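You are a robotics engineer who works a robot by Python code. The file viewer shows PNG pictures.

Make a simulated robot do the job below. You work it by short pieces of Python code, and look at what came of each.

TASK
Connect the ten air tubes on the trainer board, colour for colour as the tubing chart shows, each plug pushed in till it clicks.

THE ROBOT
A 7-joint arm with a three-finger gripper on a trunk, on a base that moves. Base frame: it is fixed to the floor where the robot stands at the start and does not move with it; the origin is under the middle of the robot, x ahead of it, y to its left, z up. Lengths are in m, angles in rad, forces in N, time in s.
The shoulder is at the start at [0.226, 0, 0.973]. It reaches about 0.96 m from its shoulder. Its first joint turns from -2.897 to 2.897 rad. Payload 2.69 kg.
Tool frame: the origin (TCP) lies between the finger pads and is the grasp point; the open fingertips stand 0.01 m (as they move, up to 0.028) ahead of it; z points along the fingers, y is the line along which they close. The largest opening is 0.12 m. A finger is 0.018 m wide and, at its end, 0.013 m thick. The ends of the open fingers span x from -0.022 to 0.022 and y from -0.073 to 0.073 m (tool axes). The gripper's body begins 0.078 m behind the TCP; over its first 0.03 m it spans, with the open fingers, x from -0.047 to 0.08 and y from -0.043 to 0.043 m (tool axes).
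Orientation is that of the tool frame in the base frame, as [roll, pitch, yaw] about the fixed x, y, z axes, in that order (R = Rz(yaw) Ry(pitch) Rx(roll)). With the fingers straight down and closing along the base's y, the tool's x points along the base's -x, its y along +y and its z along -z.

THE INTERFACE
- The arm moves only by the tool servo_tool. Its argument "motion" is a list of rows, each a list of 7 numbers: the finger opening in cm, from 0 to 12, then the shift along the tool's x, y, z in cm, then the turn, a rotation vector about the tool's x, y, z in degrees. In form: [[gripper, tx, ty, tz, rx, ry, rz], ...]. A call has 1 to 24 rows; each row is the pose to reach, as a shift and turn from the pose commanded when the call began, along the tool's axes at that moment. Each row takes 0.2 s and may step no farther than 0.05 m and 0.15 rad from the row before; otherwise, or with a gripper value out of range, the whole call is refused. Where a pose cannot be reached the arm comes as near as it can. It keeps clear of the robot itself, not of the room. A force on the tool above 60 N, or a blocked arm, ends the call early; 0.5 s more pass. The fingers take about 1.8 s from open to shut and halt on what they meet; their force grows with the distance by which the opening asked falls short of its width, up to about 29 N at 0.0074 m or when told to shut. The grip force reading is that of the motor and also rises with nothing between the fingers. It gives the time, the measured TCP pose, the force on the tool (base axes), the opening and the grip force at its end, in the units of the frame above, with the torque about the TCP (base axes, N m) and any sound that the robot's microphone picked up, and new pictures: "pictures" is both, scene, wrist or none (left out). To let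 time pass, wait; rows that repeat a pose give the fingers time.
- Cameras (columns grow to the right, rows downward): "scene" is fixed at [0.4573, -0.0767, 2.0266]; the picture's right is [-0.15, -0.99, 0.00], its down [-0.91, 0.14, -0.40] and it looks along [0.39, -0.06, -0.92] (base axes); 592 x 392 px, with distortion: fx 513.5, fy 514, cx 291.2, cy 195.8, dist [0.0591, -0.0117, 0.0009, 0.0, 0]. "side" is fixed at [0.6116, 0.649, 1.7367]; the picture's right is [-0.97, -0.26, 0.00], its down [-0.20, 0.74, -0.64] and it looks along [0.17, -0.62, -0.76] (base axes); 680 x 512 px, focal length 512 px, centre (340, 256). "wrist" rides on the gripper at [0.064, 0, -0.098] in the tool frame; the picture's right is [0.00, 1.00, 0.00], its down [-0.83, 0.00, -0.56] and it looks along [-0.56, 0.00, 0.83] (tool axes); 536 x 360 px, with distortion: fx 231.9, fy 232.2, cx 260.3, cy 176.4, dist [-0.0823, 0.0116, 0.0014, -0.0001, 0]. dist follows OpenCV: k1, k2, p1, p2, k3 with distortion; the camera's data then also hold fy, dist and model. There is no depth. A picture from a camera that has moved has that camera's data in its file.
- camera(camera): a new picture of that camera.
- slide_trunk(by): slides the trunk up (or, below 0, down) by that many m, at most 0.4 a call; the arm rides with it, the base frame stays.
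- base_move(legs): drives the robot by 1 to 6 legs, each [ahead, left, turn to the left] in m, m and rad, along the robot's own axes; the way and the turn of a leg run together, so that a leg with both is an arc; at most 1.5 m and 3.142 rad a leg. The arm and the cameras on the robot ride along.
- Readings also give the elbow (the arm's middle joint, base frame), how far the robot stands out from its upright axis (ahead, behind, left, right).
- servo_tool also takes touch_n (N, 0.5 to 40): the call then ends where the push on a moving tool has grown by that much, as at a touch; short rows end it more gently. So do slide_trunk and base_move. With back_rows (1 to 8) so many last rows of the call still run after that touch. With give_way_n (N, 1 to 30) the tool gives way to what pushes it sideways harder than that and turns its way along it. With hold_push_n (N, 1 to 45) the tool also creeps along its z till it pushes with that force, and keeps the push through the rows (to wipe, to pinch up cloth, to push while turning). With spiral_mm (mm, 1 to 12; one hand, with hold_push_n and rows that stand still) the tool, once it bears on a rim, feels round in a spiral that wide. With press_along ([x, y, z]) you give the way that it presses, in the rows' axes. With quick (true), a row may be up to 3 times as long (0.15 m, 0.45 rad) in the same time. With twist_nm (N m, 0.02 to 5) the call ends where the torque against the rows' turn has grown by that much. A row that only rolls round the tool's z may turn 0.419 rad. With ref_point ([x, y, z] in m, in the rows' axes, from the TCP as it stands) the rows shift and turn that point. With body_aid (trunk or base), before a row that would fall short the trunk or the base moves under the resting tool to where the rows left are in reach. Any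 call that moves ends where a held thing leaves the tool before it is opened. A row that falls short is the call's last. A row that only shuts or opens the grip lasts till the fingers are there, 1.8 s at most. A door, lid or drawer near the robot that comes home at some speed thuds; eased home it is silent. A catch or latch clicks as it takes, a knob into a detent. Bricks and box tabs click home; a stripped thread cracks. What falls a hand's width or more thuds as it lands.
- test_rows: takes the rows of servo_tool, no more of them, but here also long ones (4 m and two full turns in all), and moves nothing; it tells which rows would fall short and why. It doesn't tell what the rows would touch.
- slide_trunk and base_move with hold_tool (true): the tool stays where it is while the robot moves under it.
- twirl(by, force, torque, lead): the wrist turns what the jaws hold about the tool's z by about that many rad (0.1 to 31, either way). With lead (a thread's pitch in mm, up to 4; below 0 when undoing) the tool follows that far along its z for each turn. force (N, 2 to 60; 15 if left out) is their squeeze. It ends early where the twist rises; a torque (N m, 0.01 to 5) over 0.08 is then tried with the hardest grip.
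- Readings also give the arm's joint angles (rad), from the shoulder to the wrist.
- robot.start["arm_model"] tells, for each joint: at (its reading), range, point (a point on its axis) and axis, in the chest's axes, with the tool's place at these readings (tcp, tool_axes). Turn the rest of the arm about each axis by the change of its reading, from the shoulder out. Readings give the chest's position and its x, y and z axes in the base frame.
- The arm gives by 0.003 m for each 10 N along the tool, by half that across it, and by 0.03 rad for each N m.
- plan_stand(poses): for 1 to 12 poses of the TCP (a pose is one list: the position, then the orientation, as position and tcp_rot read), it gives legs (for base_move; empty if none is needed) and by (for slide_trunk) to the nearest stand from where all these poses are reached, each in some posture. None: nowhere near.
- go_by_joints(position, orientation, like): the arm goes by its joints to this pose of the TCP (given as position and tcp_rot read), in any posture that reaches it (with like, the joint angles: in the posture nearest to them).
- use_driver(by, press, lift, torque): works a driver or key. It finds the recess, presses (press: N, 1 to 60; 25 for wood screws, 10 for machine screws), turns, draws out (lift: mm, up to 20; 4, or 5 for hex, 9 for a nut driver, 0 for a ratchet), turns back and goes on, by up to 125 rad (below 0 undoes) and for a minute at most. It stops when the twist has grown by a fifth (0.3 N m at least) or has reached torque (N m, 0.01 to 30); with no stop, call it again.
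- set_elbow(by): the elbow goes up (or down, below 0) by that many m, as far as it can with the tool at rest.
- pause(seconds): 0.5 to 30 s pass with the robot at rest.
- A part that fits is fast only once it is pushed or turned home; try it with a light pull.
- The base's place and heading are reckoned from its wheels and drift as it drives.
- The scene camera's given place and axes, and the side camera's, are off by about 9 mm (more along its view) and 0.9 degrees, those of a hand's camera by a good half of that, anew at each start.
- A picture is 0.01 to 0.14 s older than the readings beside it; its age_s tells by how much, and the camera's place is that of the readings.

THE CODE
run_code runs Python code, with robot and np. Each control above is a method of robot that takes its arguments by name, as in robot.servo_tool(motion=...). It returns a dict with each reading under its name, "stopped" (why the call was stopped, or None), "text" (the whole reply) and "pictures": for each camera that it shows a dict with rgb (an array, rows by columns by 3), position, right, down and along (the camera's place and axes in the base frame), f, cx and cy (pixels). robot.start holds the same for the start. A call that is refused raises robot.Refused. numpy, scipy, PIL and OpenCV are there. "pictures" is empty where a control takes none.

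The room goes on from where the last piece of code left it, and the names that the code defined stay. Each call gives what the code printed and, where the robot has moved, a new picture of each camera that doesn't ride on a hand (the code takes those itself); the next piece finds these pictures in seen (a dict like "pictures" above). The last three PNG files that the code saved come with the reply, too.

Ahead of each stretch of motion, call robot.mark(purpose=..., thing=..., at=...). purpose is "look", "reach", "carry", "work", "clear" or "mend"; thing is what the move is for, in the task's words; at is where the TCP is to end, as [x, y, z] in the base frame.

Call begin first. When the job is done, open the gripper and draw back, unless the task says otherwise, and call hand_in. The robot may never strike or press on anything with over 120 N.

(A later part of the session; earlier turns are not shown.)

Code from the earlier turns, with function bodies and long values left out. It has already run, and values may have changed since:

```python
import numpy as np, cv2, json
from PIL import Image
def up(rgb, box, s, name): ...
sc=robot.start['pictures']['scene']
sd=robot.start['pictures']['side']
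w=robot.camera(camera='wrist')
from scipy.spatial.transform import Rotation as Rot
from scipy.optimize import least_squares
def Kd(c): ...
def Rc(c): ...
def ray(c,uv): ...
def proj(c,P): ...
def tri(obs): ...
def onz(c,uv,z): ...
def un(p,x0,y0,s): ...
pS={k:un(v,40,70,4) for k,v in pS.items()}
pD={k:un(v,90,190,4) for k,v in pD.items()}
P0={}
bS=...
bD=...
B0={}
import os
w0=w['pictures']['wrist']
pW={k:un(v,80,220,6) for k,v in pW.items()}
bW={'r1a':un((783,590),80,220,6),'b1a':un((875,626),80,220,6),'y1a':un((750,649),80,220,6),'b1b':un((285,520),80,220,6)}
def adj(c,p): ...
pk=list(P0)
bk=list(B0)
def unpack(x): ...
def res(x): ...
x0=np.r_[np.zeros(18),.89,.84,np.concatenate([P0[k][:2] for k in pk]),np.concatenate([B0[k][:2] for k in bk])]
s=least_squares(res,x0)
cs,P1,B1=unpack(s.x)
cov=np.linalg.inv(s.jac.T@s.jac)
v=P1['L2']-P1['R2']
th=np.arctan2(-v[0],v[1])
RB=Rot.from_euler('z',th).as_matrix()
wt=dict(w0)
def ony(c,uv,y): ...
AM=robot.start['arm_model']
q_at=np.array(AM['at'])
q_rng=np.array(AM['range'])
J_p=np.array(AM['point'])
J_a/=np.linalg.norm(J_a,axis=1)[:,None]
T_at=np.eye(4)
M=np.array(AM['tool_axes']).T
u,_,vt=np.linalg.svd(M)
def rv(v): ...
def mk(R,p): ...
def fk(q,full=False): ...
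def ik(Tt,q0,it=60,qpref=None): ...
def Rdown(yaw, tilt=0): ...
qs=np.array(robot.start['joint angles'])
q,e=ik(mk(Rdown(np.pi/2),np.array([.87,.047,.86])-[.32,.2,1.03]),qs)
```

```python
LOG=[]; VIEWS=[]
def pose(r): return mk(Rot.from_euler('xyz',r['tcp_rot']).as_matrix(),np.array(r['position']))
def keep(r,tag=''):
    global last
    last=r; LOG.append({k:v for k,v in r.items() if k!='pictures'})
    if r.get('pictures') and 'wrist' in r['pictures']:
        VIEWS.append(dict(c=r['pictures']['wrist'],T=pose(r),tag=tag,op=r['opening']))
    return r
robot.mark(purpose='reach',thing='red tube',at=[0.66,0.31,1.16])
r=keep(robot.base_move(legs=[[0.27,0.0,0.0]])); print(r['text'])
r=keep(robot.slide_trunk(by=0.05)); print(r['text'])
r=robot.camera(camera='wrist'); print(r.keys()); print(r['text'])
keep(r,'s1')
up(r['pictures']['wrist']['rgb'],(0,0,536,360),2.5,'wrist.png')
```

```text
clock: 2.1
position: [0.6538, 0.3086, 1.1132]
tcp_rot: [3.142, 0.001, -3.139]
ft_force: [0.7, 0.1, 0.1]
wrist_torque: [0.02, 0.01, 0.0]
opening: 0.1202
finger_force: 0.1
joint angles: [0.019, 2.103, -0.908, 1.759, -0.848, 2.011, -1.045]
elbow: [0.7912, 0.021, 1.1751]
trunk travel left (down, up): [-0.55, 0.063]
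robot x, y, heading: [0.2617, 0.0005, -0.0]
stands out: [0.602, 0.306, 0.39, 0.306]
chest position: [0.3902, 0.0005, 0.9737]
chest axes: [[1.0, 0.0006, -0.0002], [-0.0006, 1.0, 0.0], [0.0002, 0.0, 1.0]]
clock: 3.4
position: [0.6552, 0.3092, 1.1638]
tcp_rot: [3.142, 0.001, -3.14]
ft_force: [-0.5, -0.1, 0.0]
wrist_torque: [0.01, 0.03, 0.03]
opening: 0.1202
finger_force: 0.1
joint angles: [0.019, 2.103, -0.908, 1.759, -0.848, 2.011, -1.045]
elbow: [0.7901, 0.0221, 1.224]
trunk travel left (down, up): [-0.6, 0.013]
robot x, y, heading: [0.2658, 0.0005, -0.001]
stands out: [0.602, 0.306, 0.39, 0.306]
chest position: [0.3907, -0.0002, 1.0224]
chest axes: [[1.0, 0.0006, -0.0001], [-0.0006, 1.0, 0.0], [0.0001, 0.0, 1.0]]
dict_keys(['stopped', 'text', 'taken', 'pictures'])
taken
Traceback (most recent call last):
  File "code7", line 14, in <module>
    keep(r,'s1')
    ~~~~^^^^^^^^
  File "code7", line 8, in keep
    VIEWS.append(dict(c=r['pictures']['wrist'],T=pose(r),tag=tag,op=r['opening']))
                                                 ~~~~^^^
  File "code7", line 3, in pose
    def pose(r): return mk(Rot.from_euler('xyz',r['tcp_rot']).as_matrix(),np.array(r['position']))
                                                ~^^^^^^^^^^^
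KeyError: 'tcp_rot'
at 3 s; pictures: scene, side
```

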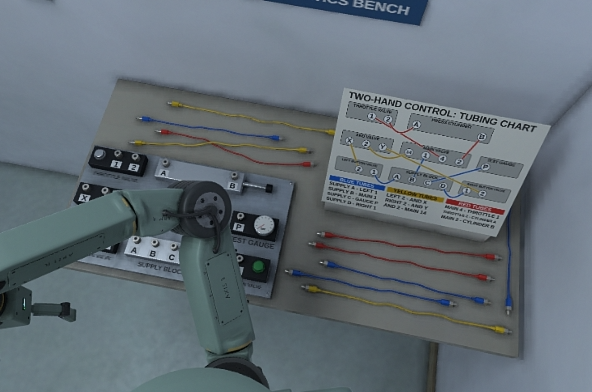

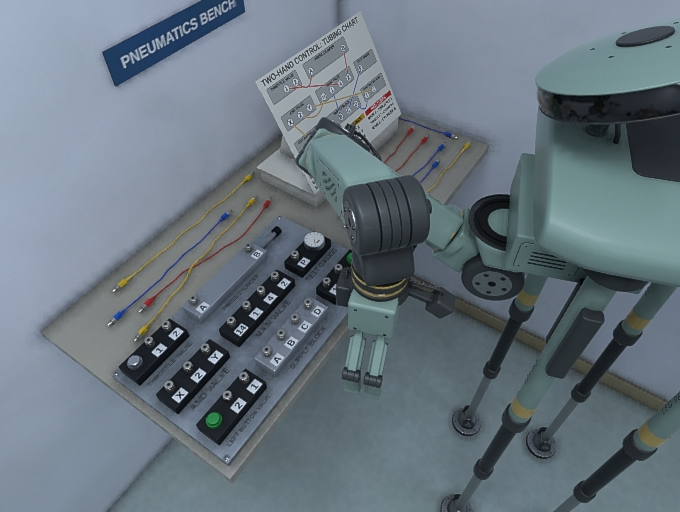

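```python
from scipy.spatial.transform import Slerp
last=LOG[-1]
def snap(tag=''):
    c=robot.camera(camera='wrist')['pictures']['wrist']
    VIEWS.append(dict(c=c,T=pose(last),tag=tag,op=last['opening'])); return c
TB=mk(RB,np.zeros(3))   # board frame -> base frame
def Bp(X,Y,Z,yaw,tilt=0): return TB@mk(Rdown(np.radians(yaw),np.radians(tilt)),[X,Y,Z])
def inB(T): return np.linalg.inv(TB)@T
CMD=pose(last); GRIP=12.0
def row_of(T,T0,g):
    D=np.linalg.inv(T0)@T
    return [float(g)]+[float(a) for a in D[:3,3]*100]+[float(a) for a in np.degrees(Rot.from_matrix(D[:3,:3]).as_rotvec())]
def interp(A,B,t):
    d=Rot.from_matrix(A[:3,:3].T@B[:3,:3]).as_rotvec()
    return mk(A[:3,:3]@rv(d*t),A[:3,3]*(1-t)+B[:3,3]*t)
def dist(A,B): return np.linalg.norm(A[:3,3]-B[:3,3]),Rot.from_matrix(A[:3,:3].T@B[:3,:3]).magnitude()
def smooth(wps,step=0.035,astep=0.13,rnd=2,ease=True):
    W=list(wps)
    for _ in range(rnd if len(W)>2 else 0):   # corner cutting
        N=[W[0]]
        for i in range(len(W)-1):
            if i>0: N.append(interp(W[i],W[i+1],.25))
            if i<len(W)-2: N.append(interp(W[i],W[i+1],.75))
        W=N+[W[-1]]
    L=[max(dist(a,b)[0]/step,dist(a,b)[1]/astep,1e-6) for a,b in zip(W,W[1:])]
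    S=np.r_[0,np.cumsum(L)]
    n=max(1,int(np.ceil(S[-1]+(0.9 if ease and S[-1]>1 else 0))))
    w=np.ones(n)
    if ease and n>2: w[0]=.6;w[-1]=.5
    ss=np.cumsum(w)/w.sum()*S[-1]; out=[]
    for s_ in ss:
        i=min(len(L)-1,np.searchsorted(S,s_,side='right')-1)
        out.append(interp(W[i],W[i+1],min(1,(s_-S[i])/L[i])))
    return out
def send(Ts,g=None,tag='',pic='wrist',quiet=False,**kw):
    global CMD,GRIP
    gs=[GRIP]*len(Ts) if g is None else (list(g) if np.ndim(g) else [g]*len(Ts))
    for i in range(0,len(Ts),24):
        part=Ts[i:i+24]; fin=i+24>=len(Ts)
        rows=[row_of(T,CMD,gg) for T,gg in zip(part,gs[i:i+24])]
        a=dict(kw)
        if pic and fin: a['pictures']=pic
        r=keep(robot.servo_tool(motion=rows,**a),tag)
        GRIP=gs[i+len(part)-1]
        if r['stopped'] or 'hold_push_n' in kw or 'give_way_n' in kw: CMD=pose(r)
        else: CMD=part[-1]
        if r['stopped']: break
    if not quiet: brief(r)
    return r
STD=('clock','position','tcp_rot','ft_force','wrist_torque','opening','finger_force','joint angles','elbow','trunk travel','robot x','stands out','chest')
def brief(r):
    T=inB(pose(r)); e=np.linalg.inv(CMD)@pose(r)
    print('t',r['clock'],'B',T[:3,3],'F',np.round(TB[:3,:3].T@r['ft_force'],1),'M',np.round(TB[:3,:3].T@r['wrist_torque'],2),'op',r['opening'],'gf',r['finger_force'],'q',np.round(r['joint angles'],2),'err',np.round(e[:3,3]*1000,1),np.round(np.degrees(Rot.from_matrix(e[:3,:3]).as_rotvec()),2))
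    ex=[l for l in r['text'].split('\n') if not l.startswith(STD)]
    if ex or r['stopped']: print('   >>',r['stopped'],'|',ex)
def go(wps,g=None,step=0.035,astep=0.13,rnd=2,**kw):
    return send(smooth([CMD]+list(wps),step,astep,rnd),g,**kw)
def test(wps):
    print(robot.test_rows(motion=[row_of(T,CMD,GRIP) for T in wps])['text'])
def show(i=-1,name='wrist.png',s=2.5,box=(0,0,536,360)): up(VIEWS[i]['c']['rgb'],box,s,name)
snap('s1'); show(name='w1.png',s=2)
print(inB(CMD))
W=[Bp(.76,.50,1.04,165),Bp(.83,.36,1.0,120),Bp(.87,.047,.93,90)]
test(W)
robot.mark(purpose='reach',thing='red tube',at=list(Bp(.87,.047,.86,90)[:3,3]))
go([W[0]],tag='a1'); show(name='w2.png',s=2)
go([W[1]],tag='a2'); show(name='w3.png',s=2)
```

```text
Traceback (most recent call last):
  File "code8", line 10, in <module>
    CMD=pose(last); GRIP=12.0
  File "code7", line 3, in pose
    def pose(r): return mk(Rot.from_euler('xyz',r['tcp_rot']).as_matrix(),np.array(r['position']))
                                                ~^^^^^^^^^^^
KeyError: 'tcp_rot'
at 3 s; pictures: none, as the robot has not moved
```

```python
LOG.pop(); last=LOG[-1]
CMD=pose(last); GRIP=12.0
def row_of(T,T0,g):
    D=np.linalg.inv(T0)@T
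    return [float(g)]+[float(a) for a in D[:3,3]*100]+[float(a) for a in np.degrees(Rot.from_matrix(D[:3,:3]).as_rotvec())]
def interp(A,B,t):
    d=Rot.from_matrix(A[:3,:3].T@B[:3,:3]).as_rotvec()
    return mk(A[:3,:3]@rv(d*t),A[:3,3]*(1-t)+B[:3,3]*t)
def dist(A,B): return np.linalg.norm(A[:3,3]-B[:3,3]),Rot.from_matrix(A[:3,:3].T@B[:3,:3]).magnitude()
def smooth(wps,step=0.035,astep=0.13,rnd=2,ease=True):
    W=list(wps)
    for _ in range(rnd if len(W)>2 else 0):   # corner cutting
        N=[W[0]]
        for i in range(len(W)-1):
            if i>0: N.append(interp(W[i],W[i+1],.25))
            if i<len(W)-2: N.append(interp(W[i],W[i+1],.75))
        W=N+[W[-1]]
    L=[max(dist(a,b)[0]/step,dist(a,b)[1]/astep,1e-6) for a,b in zip(W,W[1:])]
    S=np.r_[0,np.cumsum(L)]
    n=max(1,int(np.ceil(S[-1]+(0.9 if ease and S[-1]>1 else 0))))
    w=np.ones(n)
    if ease and n>2: w[0]=.6;w[-1]=.5
    ss=np.cumsum(w)/w.sum()*S[-1]; out=[]
    for s_ in ss:
        i=min(len(L)-1,np.searchsorted(S,s_,side='right')-1)
        out.append(interp(W[i],W[i+1],min(1,(s_-S[i])/L[i])))
    return out
def send(Ts,g=None,tag='',pic='wrist',quiet=False,**kw):
    global CMD,GRIP
    gs=[GRIP]*len(Ts) if g is None else (list(g) if np.ndim(g) else [g]*len(Ts))
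    for i in range(0,len(Ts),24):
        part=Ts[i:i+24]; fin=i+24>=len(Ts)
        rows=[row_of(T,CMD,gg) for T,gg in zip(part,gs[i:i+24])]
        a=dict(kw)
        if pic and fin: a['pictures']=pic
        r=keep(robot.servo_tool(motion=rows,**a),tag)
        GRIP=gs[i+len(part)-1]
        if r['stopped'] or 'hold_push_n' in kw or 'give_way_n' in kw: CMD=pose(r)
        else: CMD=part[-1]
        if r['stopped']: break
    if not quiet: brief(r)
    return r
STD=('clock','position','tcp_rot','ft_force','wrist_torque','opening','finger_force','joint angles','elbow','trunk travel','robot x','stands out','chest')
def brief(r):
    T=inB(pose(r)); e=np.linalg.inv(CMD)@pose(r)
    print('t',r['clock'],'B',T[:3,3],'F',np.round(TB[:3,:3].T@r['ft_force'],1),'M',np.round(TB[:3,:3].T@r['wrist_torque'],2),'op',r['opening'],'gf',r['finger_force'],'q',np.round(r['joint angles'],2),'err',np.round(e[:3,3]*1000,1),np.round(np.degrees(Rot.from_matrix(e[:3,:3]).as_rotvec()),2))
    ex=[l for l in r['text'].split('\n') if not l.startswith(STD)]
    if ex or r['stopped']: print('   >>',r['stopped'],'|',ex)
def go(wps,g=None,step=0.035,astep=0.13,rnd=2,**kw):
    return send(smooth([CMD]+list(wps),step,astep,rnd),g,**kw)
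def test(wps):
    print(robot.test_rows(motion=[row_of(T,CMD,GRIP) for T in wps])['text'])
def show(i=-1,name='wrist.png',s=2.5,box=(0,0,536,360)): up(VIEWS[i]['c']['rgb'],box,s,name)
snap('s1'); show(name='w1.png',s=2)
print(inB(CMD))
W=[Bp(.76,.50,1.04,165),Bp(.83,.36,1.0,120),Bp(.87,.047,.93,90)]
test(W)
robot.mark(purpose='reach',thing='red tube',at=[float(a) for a in Bp(.87,.047,.86,90)[:3,3]])
go([W[0]],tag='a1'); show(name='w2.png',s=2)
go([W[1]],tag='a2'); show(name='w3.png',s=2)
```

```text
[[-0.9429 -0.3329  0.0011  0.5157]
 [-0.3329  0.943  -0.0001  0.5089]
 [-0.001  -0.0004 -1.      1.1638]
 [ 0.      0.      0.      1.    ]]
every row is in reach
t 5.6 B [0.7579 0.4991 1.038 ] F [-0.6  0.1 -0.1] M [-0.02 -0.01 -0.02] op 0.1202 gf 0.0 q [ 0.43  1.89 -1.16  1.76 -1.16  1.89 -1.08] err [ 1.8 -1.4  2. ] [0.15 0.   0.11]
   >> None | ["joints allow a turn about the tool's z of: [4.189, -1.92]"]
t 7.5 B [0.8285 0.3591 0.9971] F [ 1.3 -0.3  0. ] M [ 0.02 -0.02  0.02] op 0.1202 gf 0.0 q [ 0.9   1.9  -1.22  1.94 -1.13  1.76 -0.61] err [-0.  -1.7  2.9] [ 0.09  0.34 -0.02]
   >> None | ["joints allow a turn about the tool's z of: [3.665, -2.443]"]
at 7 s; pictures: scene, side, w1.png, w2.png, w3.png
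```

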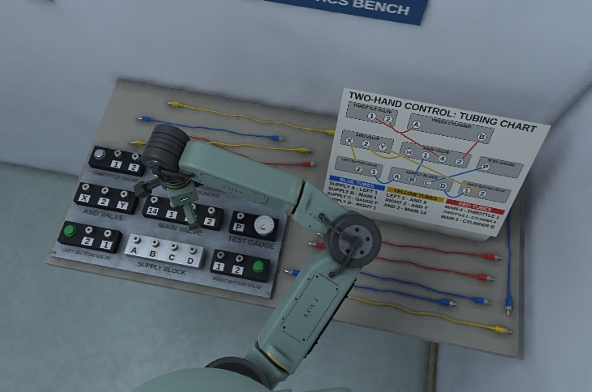

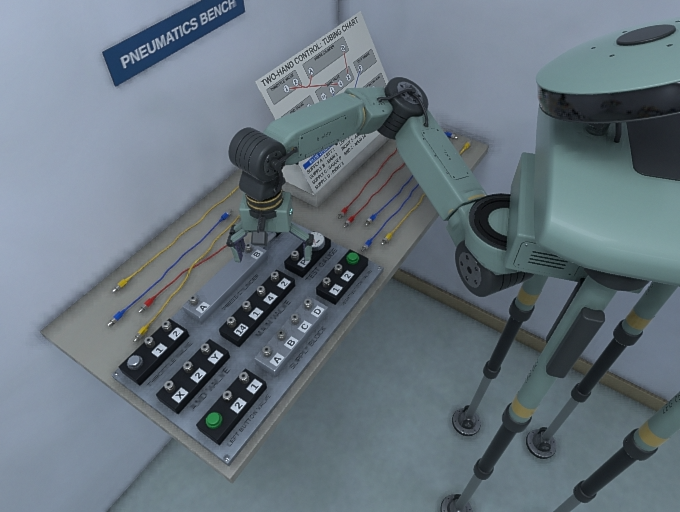

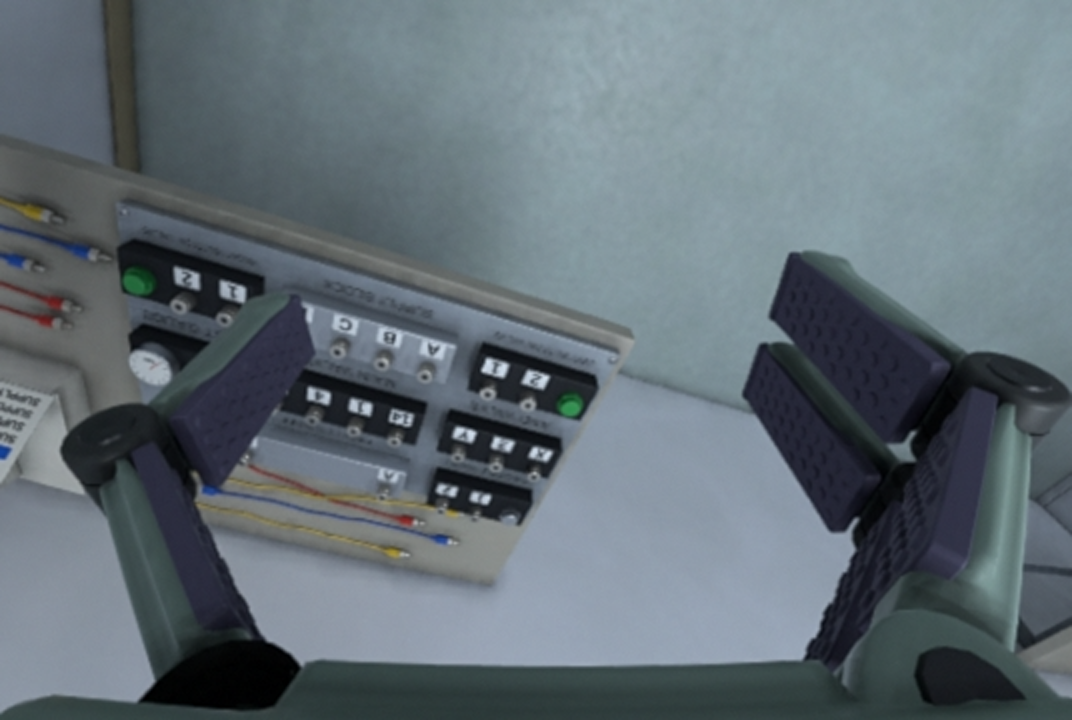

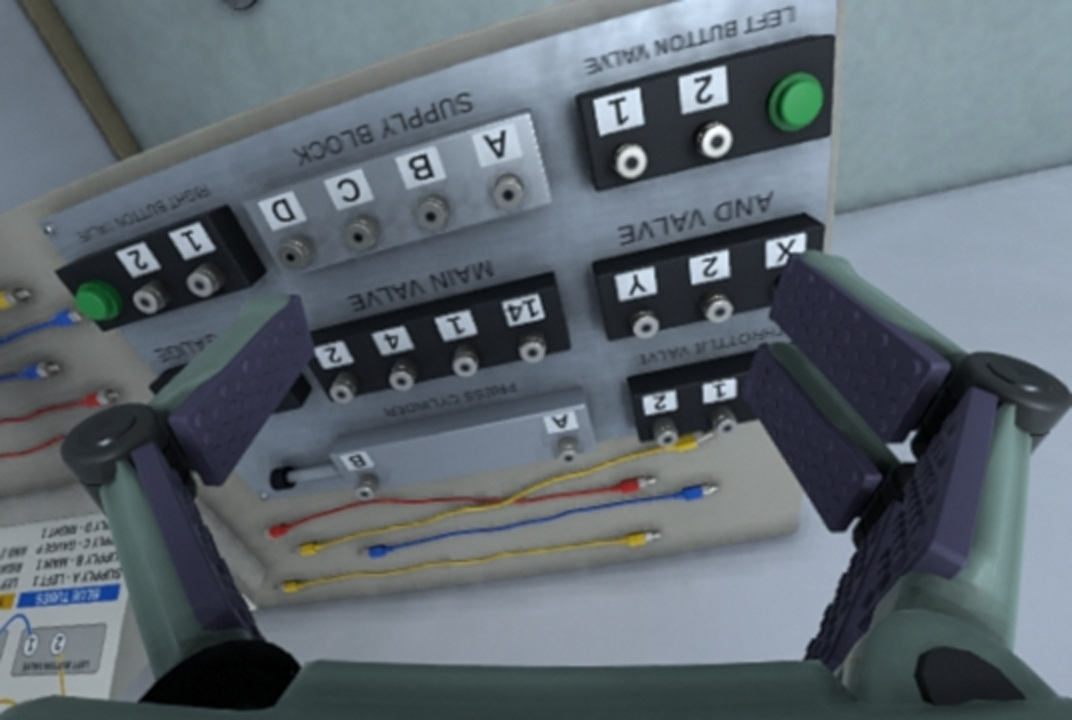

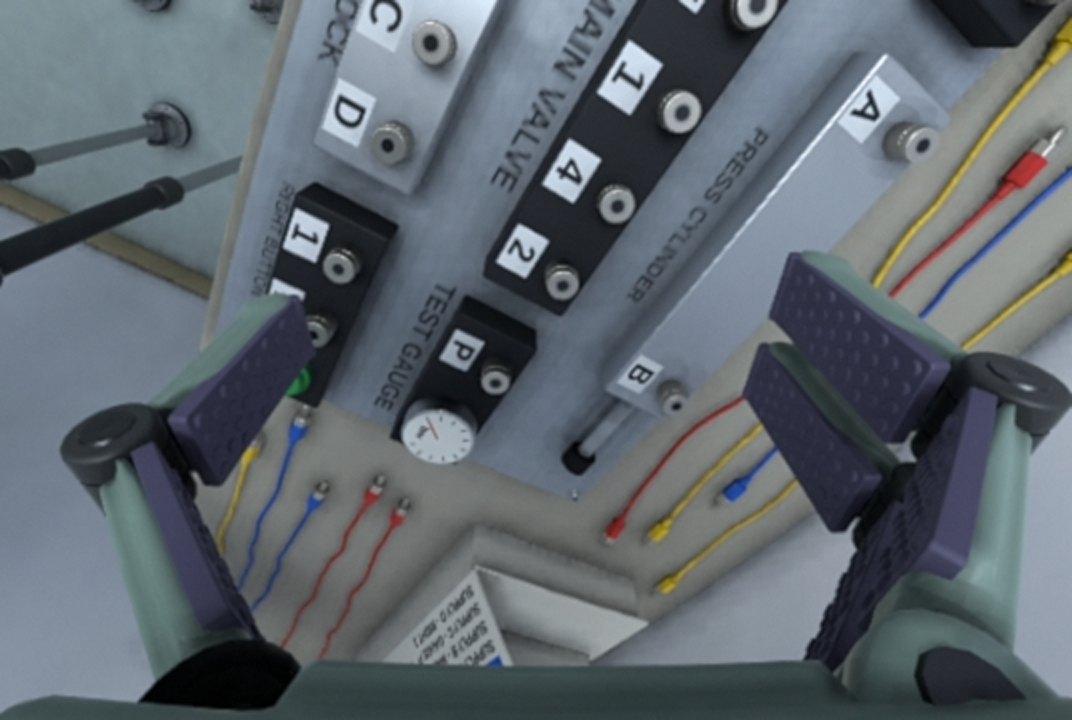

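```python
go([Bp(.86,.17,.985,98)],g=2.4,step=0.03,tag='a3'); show(name='w1.png',s=2)
go([Bp(.8696,.047,.93,90)],g=2.4,step=0.03,tag='a4'); show(name='w2.png',s=2.5)
```

```text
t 9.6 B [0.8584 0.1699 0.9822] F [ 0.2 -0.3  0.2] M [0.   0.02 0.02] op 0.0239 gf 0.0 q [ 1.4   1.85 -1.2   2.02 -1.14  1.76 -0.66] err [ 0.1 -1.6  2.8] [0.09 0.34 0.09]
   >> None | ["joints allow a turn about the tool's z of: [0.698, -2.443]"]
t 11.3 B [0.8689 0.0458 0.9286] F [-0.2 -0.6 -0.1] M [-0.03 -0.02  0.02] op 0.0239 gf 0.0 q [ 1.66  1.8  -1.33  2.01 -1.26  1.69 -0.84] err [-1.2 -0.7  1.4] [ 0.21  0.23 -0.  ]
   >> None | ["joints allow a turn about the tool's z of: [1.222, -2.094]"]
at 11 s; pictures: scene, side, w1.png, w2.png
```

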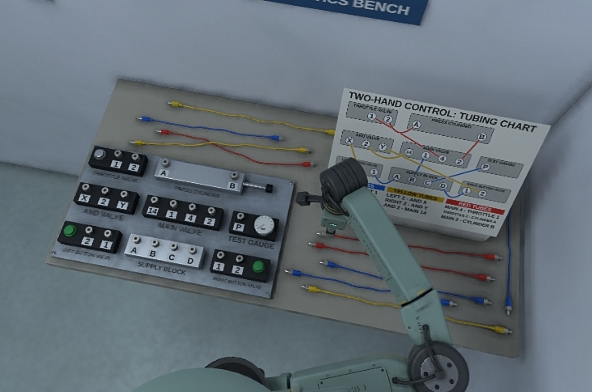

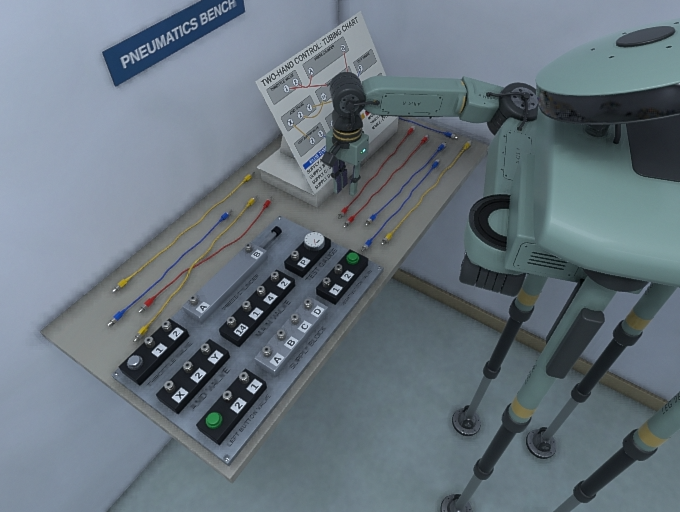

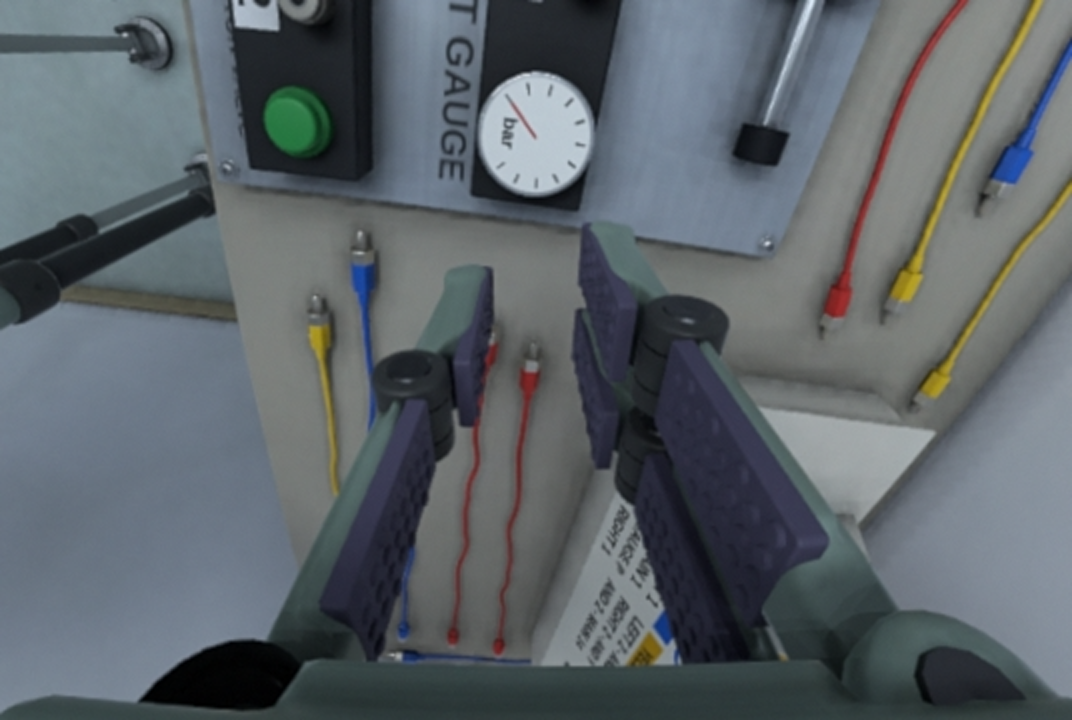

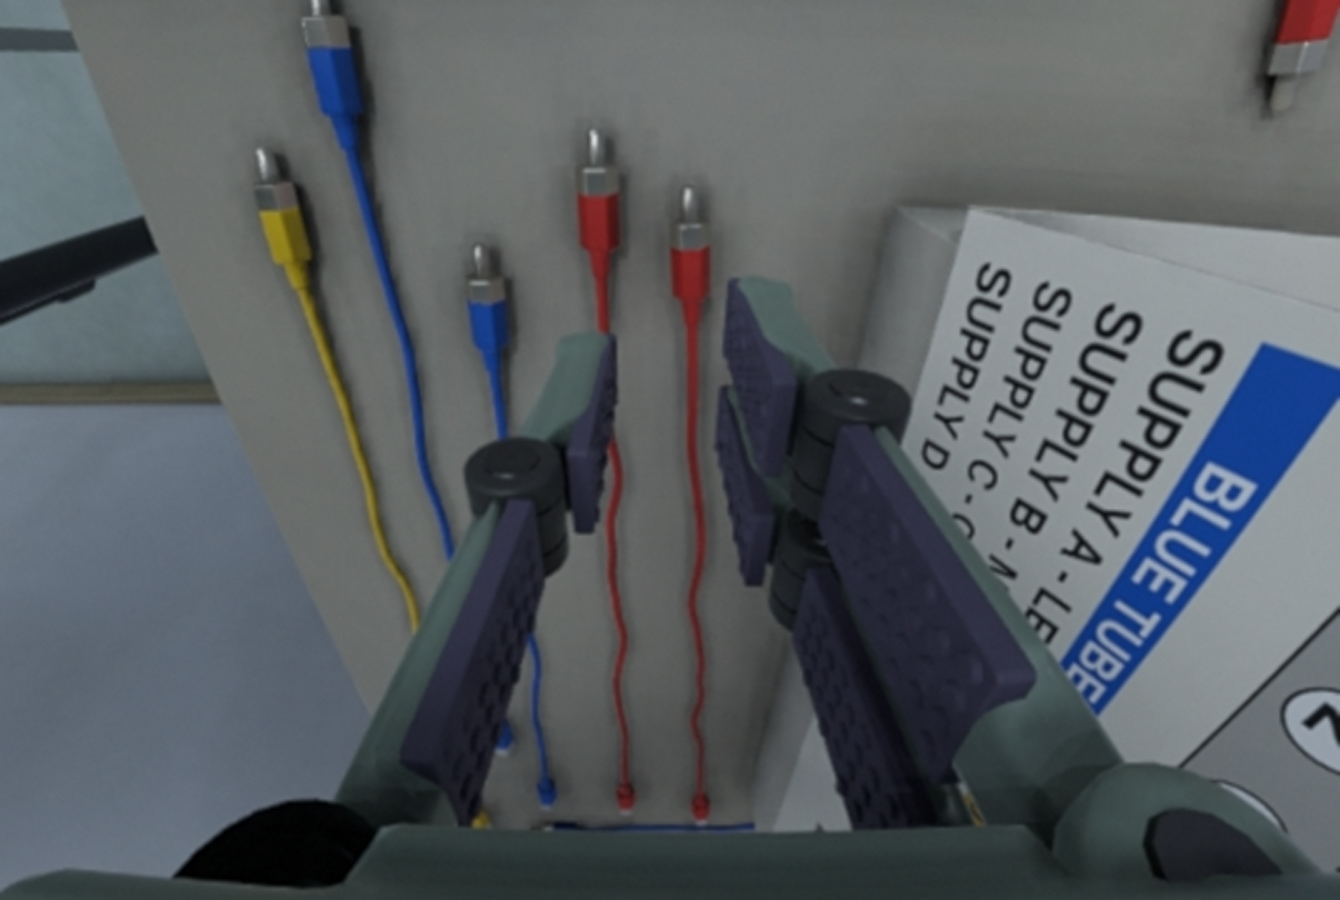

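```python
# hand-eye model: camera pose in tool frame
Rn=np.array([[0,1,0],[-0.8317,0,-0.5552],[-0.5552,0,0.8317]]).T
D=[np.linalg.inv(v['T'])@mk(Rc(v['c']),v['c']['position']) for v in VIEWS]
for d in D: print(d[:3,3],np.degrees(Rot.from_matrix(Rn.T@d[:3,:3]).as_rotvec()))
HE0=mk(Rn,[0.064,0,-0.098]); HE=HE0.copy()
def cam(v,he=None,T=None):
    # camera of a view, in the board frame
    M=np.linalg.inv(v.get('TB',TB))@(v['T'] if T is None else T)@(HE if he is None else he)
    c=dict(v['c']); c['position']=M[:3,3]; c['right'],c['down'],c['along']=M[:3,:3].T; return c
def ortho(c,cx,cy,z,half=0.02,res=0.00025,hy=None):
    # top view: up = +X (away from robot), right = -Y
    n=int(half/res); m=int((hy or half)/res)
    a=np.arange(-n,n+1)*res; b=np.arange(-m,m+1)*res
    Y,X=np.meshgrid(cy-b,cx-a)
    P=np.c_[X.ravel(),Y.ravel(),np.full(X.size,z)]
    q=(P-c['position'])@Rc(c); K,d=Kd(c)
    x=q[:,0]/q[:,2];y=q[:,1]/q[:,2];r2=x*x+y*y;k=1+d[0]*r2+d[1]*r2*r2
    u=K[0,0]*(x*k+2*d[2]*x*y+d[3]*(r2+2*x*x))+K[0,2];v=K[1,1]*(y*k+d[2]*(r2+2*y*y)+2*d[3]*x*y)+K[1,2]
    bad=(q[:,2]<0.01)|(r2>3.5);u[bad]=-9
    return cv2.remap(c['rgb'],u.reshape(X.shape).astype('f4'),v.reshape(X.shape).astype('f4'),cv2.INTER_CUBIC)
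PB={k:RB.T@v for k,v in P1.items()}; BB={k:RB.T@v for k,v in B1.items()}
def sheet(vs,keys,name,half=0.018):
    rows=[]
    for v in vs:
        c=cam(v); rr=[]
        for k in keys:
            im=ortho(c,*PB[k],half=half,res=0.0003).copy(); h=im.shape[0]//2
            cv2.drawMarker(im,(h,h),(255,0,255),cv2.MARKER_CROSS,7,1); cv2.putText(im,k,(2,12),0,.45,(255,255,0),1); rr.append(im)
        rows.append(np.hstack(rr))
    Image.fromarray(np.vstack(rows)).save(name)
sheet(VIEWS[:3],pk[:10],'s1.png'); sheet(VIEWS[:3],pk[10:],'s2.png')
up(VIEWS[-1]['c']['rgb'],(170,35,310,150),9,'plug.png')
```

```text
[ 0.0663 -0.0014 -0.0993] [-0.0032  0.21   -0.1884]
[ 0.0631 -0.0004 -0.0998] [ 0.0608  0.0736 -0.19  ]
[ 0.064  -0.0003 -0.0998] [-0.0907  0.0352 -0.2324]
[ 0.063  -0.0002 -0.0991] [-0.0562  0.1649 -0.2701]
[ 0.0627 -0.0005 -0.0988] [-0.0775  0.0612 -0.0971]
at 11 s; pictures: s1.png, s2.png, plug.png
```

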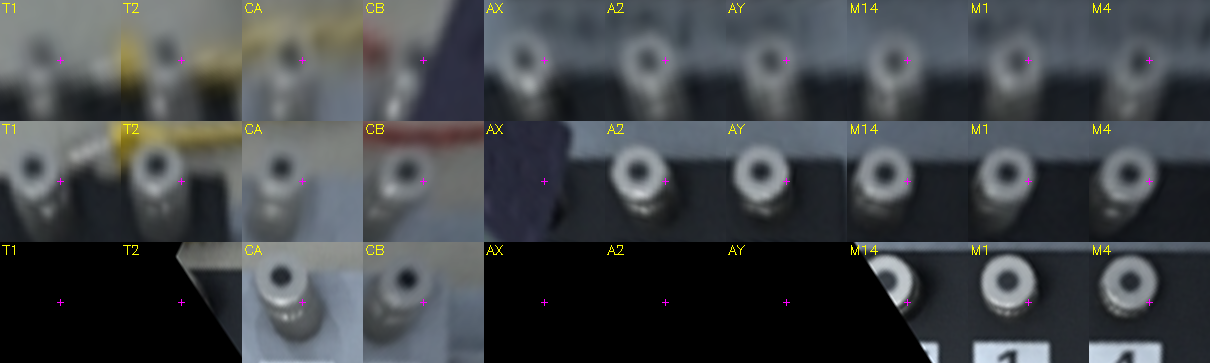

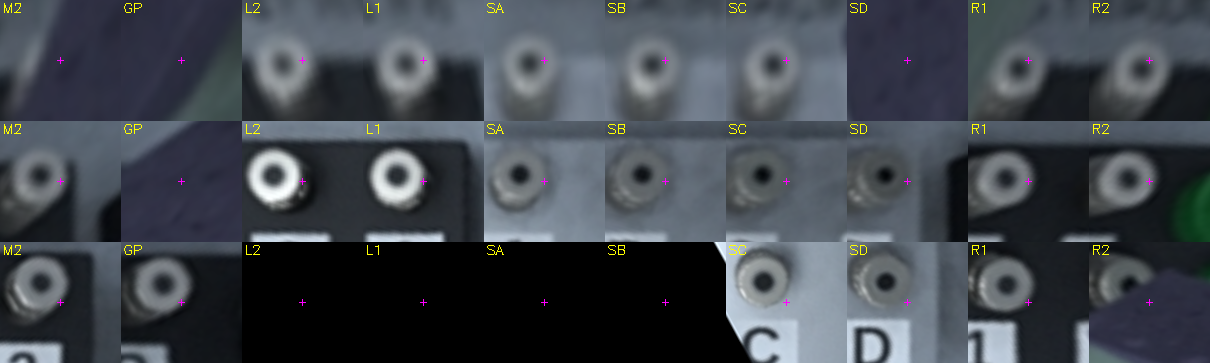

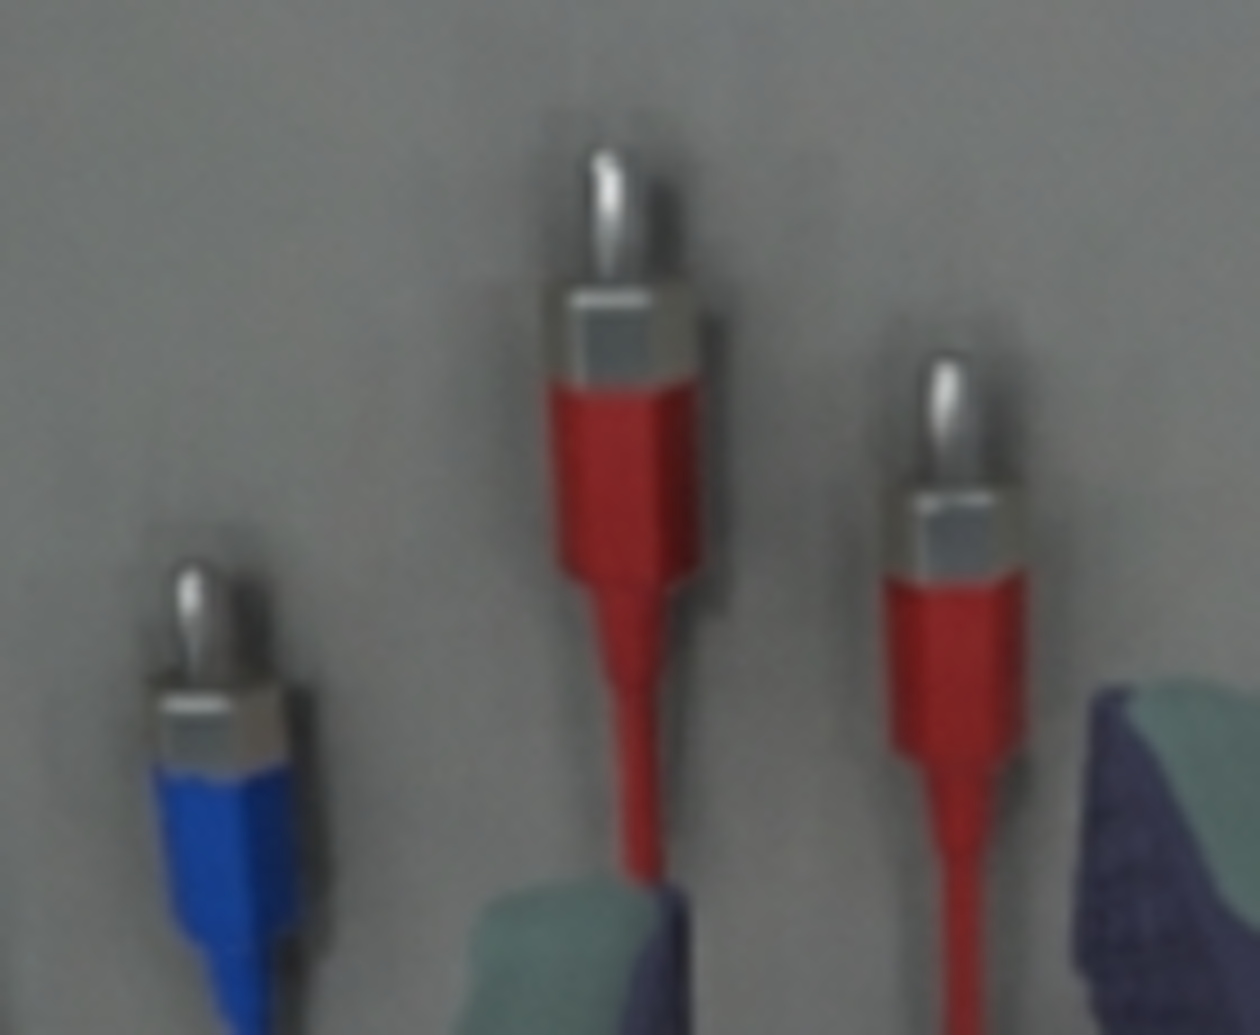

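```python
def ringT(res,r0=0.0031,r1=0.0068):
    n=int(r1/res)+1;a=np.arange(-n,n+1)*res;R=np.hypot(*np.meshgrid(a,a))
    t=np.clip((R-r0)/0.0012+.5,0,1).astype('f4');m=(R<=r1).astype('f4')
    return t,m
def findport(c,P,srch=0.011,res=0.00025):
    im=ortho(c,*P,half=srch+0.008,res=res).astype('f4'); g=im.mean(2)
    t,m=ringT(res); tz=(t-(t*m).sum()/m.sum())*m
    num=cv2.filter2D(g,-1,tz); s1=cv2.filter2D(g,-1,m); s2=cv2.filter2D(g*g,-1,m)
    var=np.maximum(s2-s1*s1/m.sum(),0)+m.sum()*4
    ncc=num/np.sqrt(var*(tz*tz).sum())
    h=g.shape[0]//2;k=int(srch/res); sub=ncc[h-k:h+k+1,h-k:h+k+1]
    i,j=np.unravel_index(sub.argmax(),sub.shape); s_=sub[i,j]
    if i in(0,2*k) or j in(0,2*k): return None,0
    di=.5*(sub[i-1,j]-sub[i+1,j])/(sub[i-1,j]-2*s_+sub[i+1,j]); dj=.5*(sub[i,j-1]-sub[i,j+1])/(sub[i,j-1]-2*s_+sub[i,j+1])
    Q=np.array([P[0]-(i+di-k)*res,P[1]-(j+dj-k)*res,P[2]])
    return Q,float(s_)
def detect(v,srch=0.004,thr=0.8,keys=None,maxd=0.36):
    c=cam(v); out={}
    for k in (keys or pk):
        q=(PB[k]-c['position'])@Rc(c)
        if q[2]<0.03 or np.hypot(q[0],q[1])/q[2]>1.5 or np.linalg.norm(q)>maxd: continue
        if (c['position'][2]-PB[k][2])/np.linalg.norm(q)<0.55: continue
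        uv=proj(c,PB[k])[0]
        if not(10<uv[0]<526 and 10<uv[1]<325): continue
        Q,s_=findport(c,PB[k],srch)
        if Q is not None and s_>thr: out[k]=(proj(c,Q)[0],s_,Q)
    v['ports']=out; return out
for v in VIEWS:
    o=detect(v,0.012,0.75,maxd=0.6); print(v['tag'],{k:(round(b[1],2),np.round((b[2]-PB[k])[:2]*1000,1).tolist()) for k,b in o.items()})
def Tcam(v): return mk(Rc(v['c']),v['c']['position'])@np.linalg.inv(HE0)   # tool pose implied by the camera's given place
def he_of(p): return mk(rv(p[3:6])@Rn,HE0[:3,3]+p[:3])
def calib(views,which='cam',sp=0.0005,sr=0.001,verbose=True):
    n=len(views)
    def un_(x):
        P={k:np.r_[x[7+2*i:9+2*i],x[6]] for i,k in enumerate(pk)}
        return he_of(x[:6]),P,x[47:].reshape(n,6)
    def rs(x):
        he,P,d=un_(x); r=[]
        for v,dd in zip(views,d):
            T=(Tcam(v) if which=='cam' else v['T'])@mk(rv(dd[3:]),dd[:3]); c=cam(v,he,T)
            ks=list(v['ports']); r+=list(((proj(c,np.array([P[k] for k in ks]))-np.array([v['ports'][k][0] for k in ks]))/0.15).ravel())
            r+=list(dd[:3]/sp)+list(dd[3:]/sr)
        r+=list(x[:3]/0.004)+list(x[3:6]/0.007)
        dl=np.array([P[k][:2]-PB0[k][:2] for k in pk]); r+=list(((dl-dl.mean(0))/0.002).ravel())
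        return np.array(r)
    x0=np.r_[np.zeros(6),PB['T1'][2],np.concatenate([PB[k][:2] for k in pk]),np.zeros(6*n)]
    s=least_squares(rs,x0,loss='soft_l1',f_scale=2,x_scale=0.001); he,P,d=un_(s.x)
    sdv=np.sqrt(np.diag(np.linalg.inv(s.jac.T@s.jac)))
    if verbose: print(which,'cost',round(s.cost,1),len(s.fun),'he',np.round(s.x[:3]*1000,2),np.round(np.degrees(s.x[3:6]),2),'z',round(s.x[6],4),'sd',np.round(sdv[:3]*1000,2),np.round(np.degrees(sdv[3:6]),2),round(sdv[6]*1000,2),'\n',np.round(d*1000,2))
    return he,P
PB0=dict(PB)
vs=[v for v in VIEWS if len(v['ports'])>=3]
he1,Pa=calib(vs,'cam'); he2,Pb=calib(vs,'tcp')
for k in pk: print(k,Pa[k],Pb[k])
```

```text
s1 {'AX': (0.86, [0.7, 6.2]), 'A2': (0.91, [-0.1, 5.2]), 'AY': (0.87, [-0.2, 4.7]), 'M14': (0.86, [-0.2, 3.8]), 'M1': (0.82, [-0.2, 3.1]), 'M4': (0.85, [-0.4, 2.8]), 'L2': (0.91, [-1.0, 5.8]), 'L1': (0.91, [-1.0, 5.2]), 'SA': (0.92, [-0.8, 4.3]), 'SB': (0.87, [-1.0, 3.7]), 'SC': (0.92, [-1.3, 3.8]), 'R1': (0.9, [-2.3, 2.6]), 'R2': (0.92, [-2.6, 2.2])}
a1 {'T1': (0.93, [4.2, 8.2]), 'T2': (0.92, [5.1, 7.5]), 'CA': (0.92, [4.1, 6.2]), 'CB': (0.89, [3.2, 4.6]), 'A2': (0.94, [3.0, 8.1]), 'AY': (0.95, [3.0, 7.7]), 'M14': (0.94, [2.4, 6.7]), 'M1': (0.95, [2.5, 6.3]), 'M4': (0.95, [2.2, 5.9]), 'M2': (0.93, [1.8, 6.0]), 'L2': (0.94, [1.8, 8.6]), 'L1': (0.94, [1.8, 7.9]), 'SA': (0.95, [2.1, 7.3]), 'SB': (0.95, [2.1, 6.9]), 'SC': (0.94, [2.0, 7.1]), 'SD': (0.89, [1.9, 6.6]), 'R1': (0.95, [0.8, 6.7]), 'R2': (0.94, [0.7, 6.3])}
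a2 {'CA': (0.97, [7.8, 6.4]), 'CB': (0.95, [6.9, 4.8]), 'M1': (0.97, [6.4, 6.2]), 'M4': (0.97, [6.2, 5.7]), 'M2': (0.96, [5.9, 5.7]), 'GP': (0.95, [5.4, 5.4]), 'SC': (0.96, [6.2, 6.7]), 'SD': (0.95, [6.2, 6.3]), 'R1': (0.96, [5.2, 6.4])}
a3 {}
a4 {}
cam cost 13.2 144 he [-4.   -5.68  0.15] [ 0.14  0.09 -0.02] z 0.8834 sd [1.09 1.2  4.  ] [0.09 0.09 0.16] 4.08 
 [[-0.84  0.09  0.29 -0.63 -0.48 -0.08]
 [ 1.76 -0.49 -0.07  0.58  0.76 -0.15]
 [-0.29  0.28 -0.21  0.06 -0.19  0.21]]
tcp cost 9.9 144 he [-3.91 -5.    0.03] [ 0.16  0.14 -0.19] z 0.8817 sd [1.05 1.11 4.  ] [0.09 0.09 0.16] 4.08 
 [[-0.42  0.06  0.6  -0.96 -0.19 -0.07]
 [ 0.55 -0.27 -0.14  0.61  0.61 -0.15]
 [-0.15  0.13 -0.4   0.31 -0.32  0.14]]
T1 [0.9637 0.596  0.8834] [0.9646 0.5972 0.8817]
T2 [0.9637 0.5511 0.8834] [0.9645 0.5523 0.8817]
CA [0.9637 0.4745 0.8834] [0.9645 0.4756 0.8817]
CB [0.9637 0.2996 0.8834] [0.9641 0.3008 0.8817]
AX [0.8618 0.6412 0.8834] [0.8625 0.6422 0.8817]
A2 [0.8613 0.5929 0.8834] [0.862  0.5941 0.8817]
AY [0.8613 0.5461 0.8834] [0.862  0.5473 0.8817]
M14 [0.8613 0.4712 0.8834] [0.862  0.4724 0.8817]
M1 [0.8614 0.4244 0.8834] [0.862  0.4256 0.8817]
M4 [0.8614 0.3778 0.8834] [0.862  0.3789 0.8817]
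M2 [0.8615 0.331  0.8834] [0.862  0.3322 0.8817]
GP [0.8615 0.2597 0.8834] [0.8619 0.2611 0.8817]
L2 [0.7587 0.5957 0.8834] [0.7594 0.597  0.8817]
L1 [0.7588 0.5508 0.8834] [0.7595 0.5521 0.8817]
SA [0.759  0.4834 0.8834] [0.7596 0.4847 0.8817]
SB [0.7591 0.4386 0.8834] [0.7597 0.4398 0.8817]
SC [0.7592 0.3938 0.8834] [0.7597 0.395  0.8817]
SD [0.7592 0.349  0.8834] [0.7598 0.3503 0.8817]
R1 [0.7593 0.2821 0.8834] [0.7598 0.2835 0.8817]
R2 [0.7593 0.2375 0.8834] [0.7598 0.2388 0.8817]
at 11 s; pictures: none, as the robot has not moved
```

```python
HE=he_of(np.r_[-0.004,-0.0048,0,np.radians([0.15,0.12,-0.1])]); PB={k:(Pa[k]+Pb[k])/2 for k in pk}
def grid(c,cx,cy,z,half,res,name=None,hy=None,step=0.01,marks=()):
    im=ortho(c,cx,cy,z,half,res,hy).copy(); n=im.shape[0]//2; m=im.shape[1]//2; hy=hy or half
    for X in np.arange(np.ceil((cx-half)/step),np.floor((cx+half)/step)+1)*step:
        i=int(round(n-(X-cx)/res)); cv2.line(im,(0,i),(10,i),(255,255,255),1); cv2.putText(im,'%.3f'%X,(12,i+4),0,.4,(255,255,0),1)
        for Y in np.arange(np.ceil((cy-hy)/step),np.floor((cy+hy)/step)+1)*step:
            j=int(round(m-(Y-cy)/res)); cv2.circle(im,(j,i),1,(0,255,0),-1)
    for t,Y in enumerate(np.arange(np.ceil((cy-hy)/step),np.floor((cy+hy)/step)+1)*step):
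        j=int(round(m-(Y-cy)/res)); cv2.line(im,(j,0),(j,10),(255,255,255),1); cv2.putText(im,'%.3f'%Y,(j-18,22+12*(t%2)),0,.4,(255,255,0),1)
    for p in marks: cv2.drawMarker(im,(int(round(m-(p[1]-cy)/res)),int(round(n-(p[0]-cx)/res))),(255,0,255),cv2.MARKER_CROSS,9,1)
    if name: Image.fromarray(im).save(name)
    return im
grid(cam(VIEWS[-1]),0.85,0.055,0.837,0.04,0.0001,'g1.png',hy=0.05)
grid(cam(VIEWS[-2]),0.85,0.11,0.837,0.16,0.0003,'g2.png',hy=0.12,step=0.02)
up(VIEWS[-1]['c']['rgb'],(180,100,370,260),7,'fing.png')
```

```text
at 11 s; pictures: g1.png, g2.png, fing.png
```

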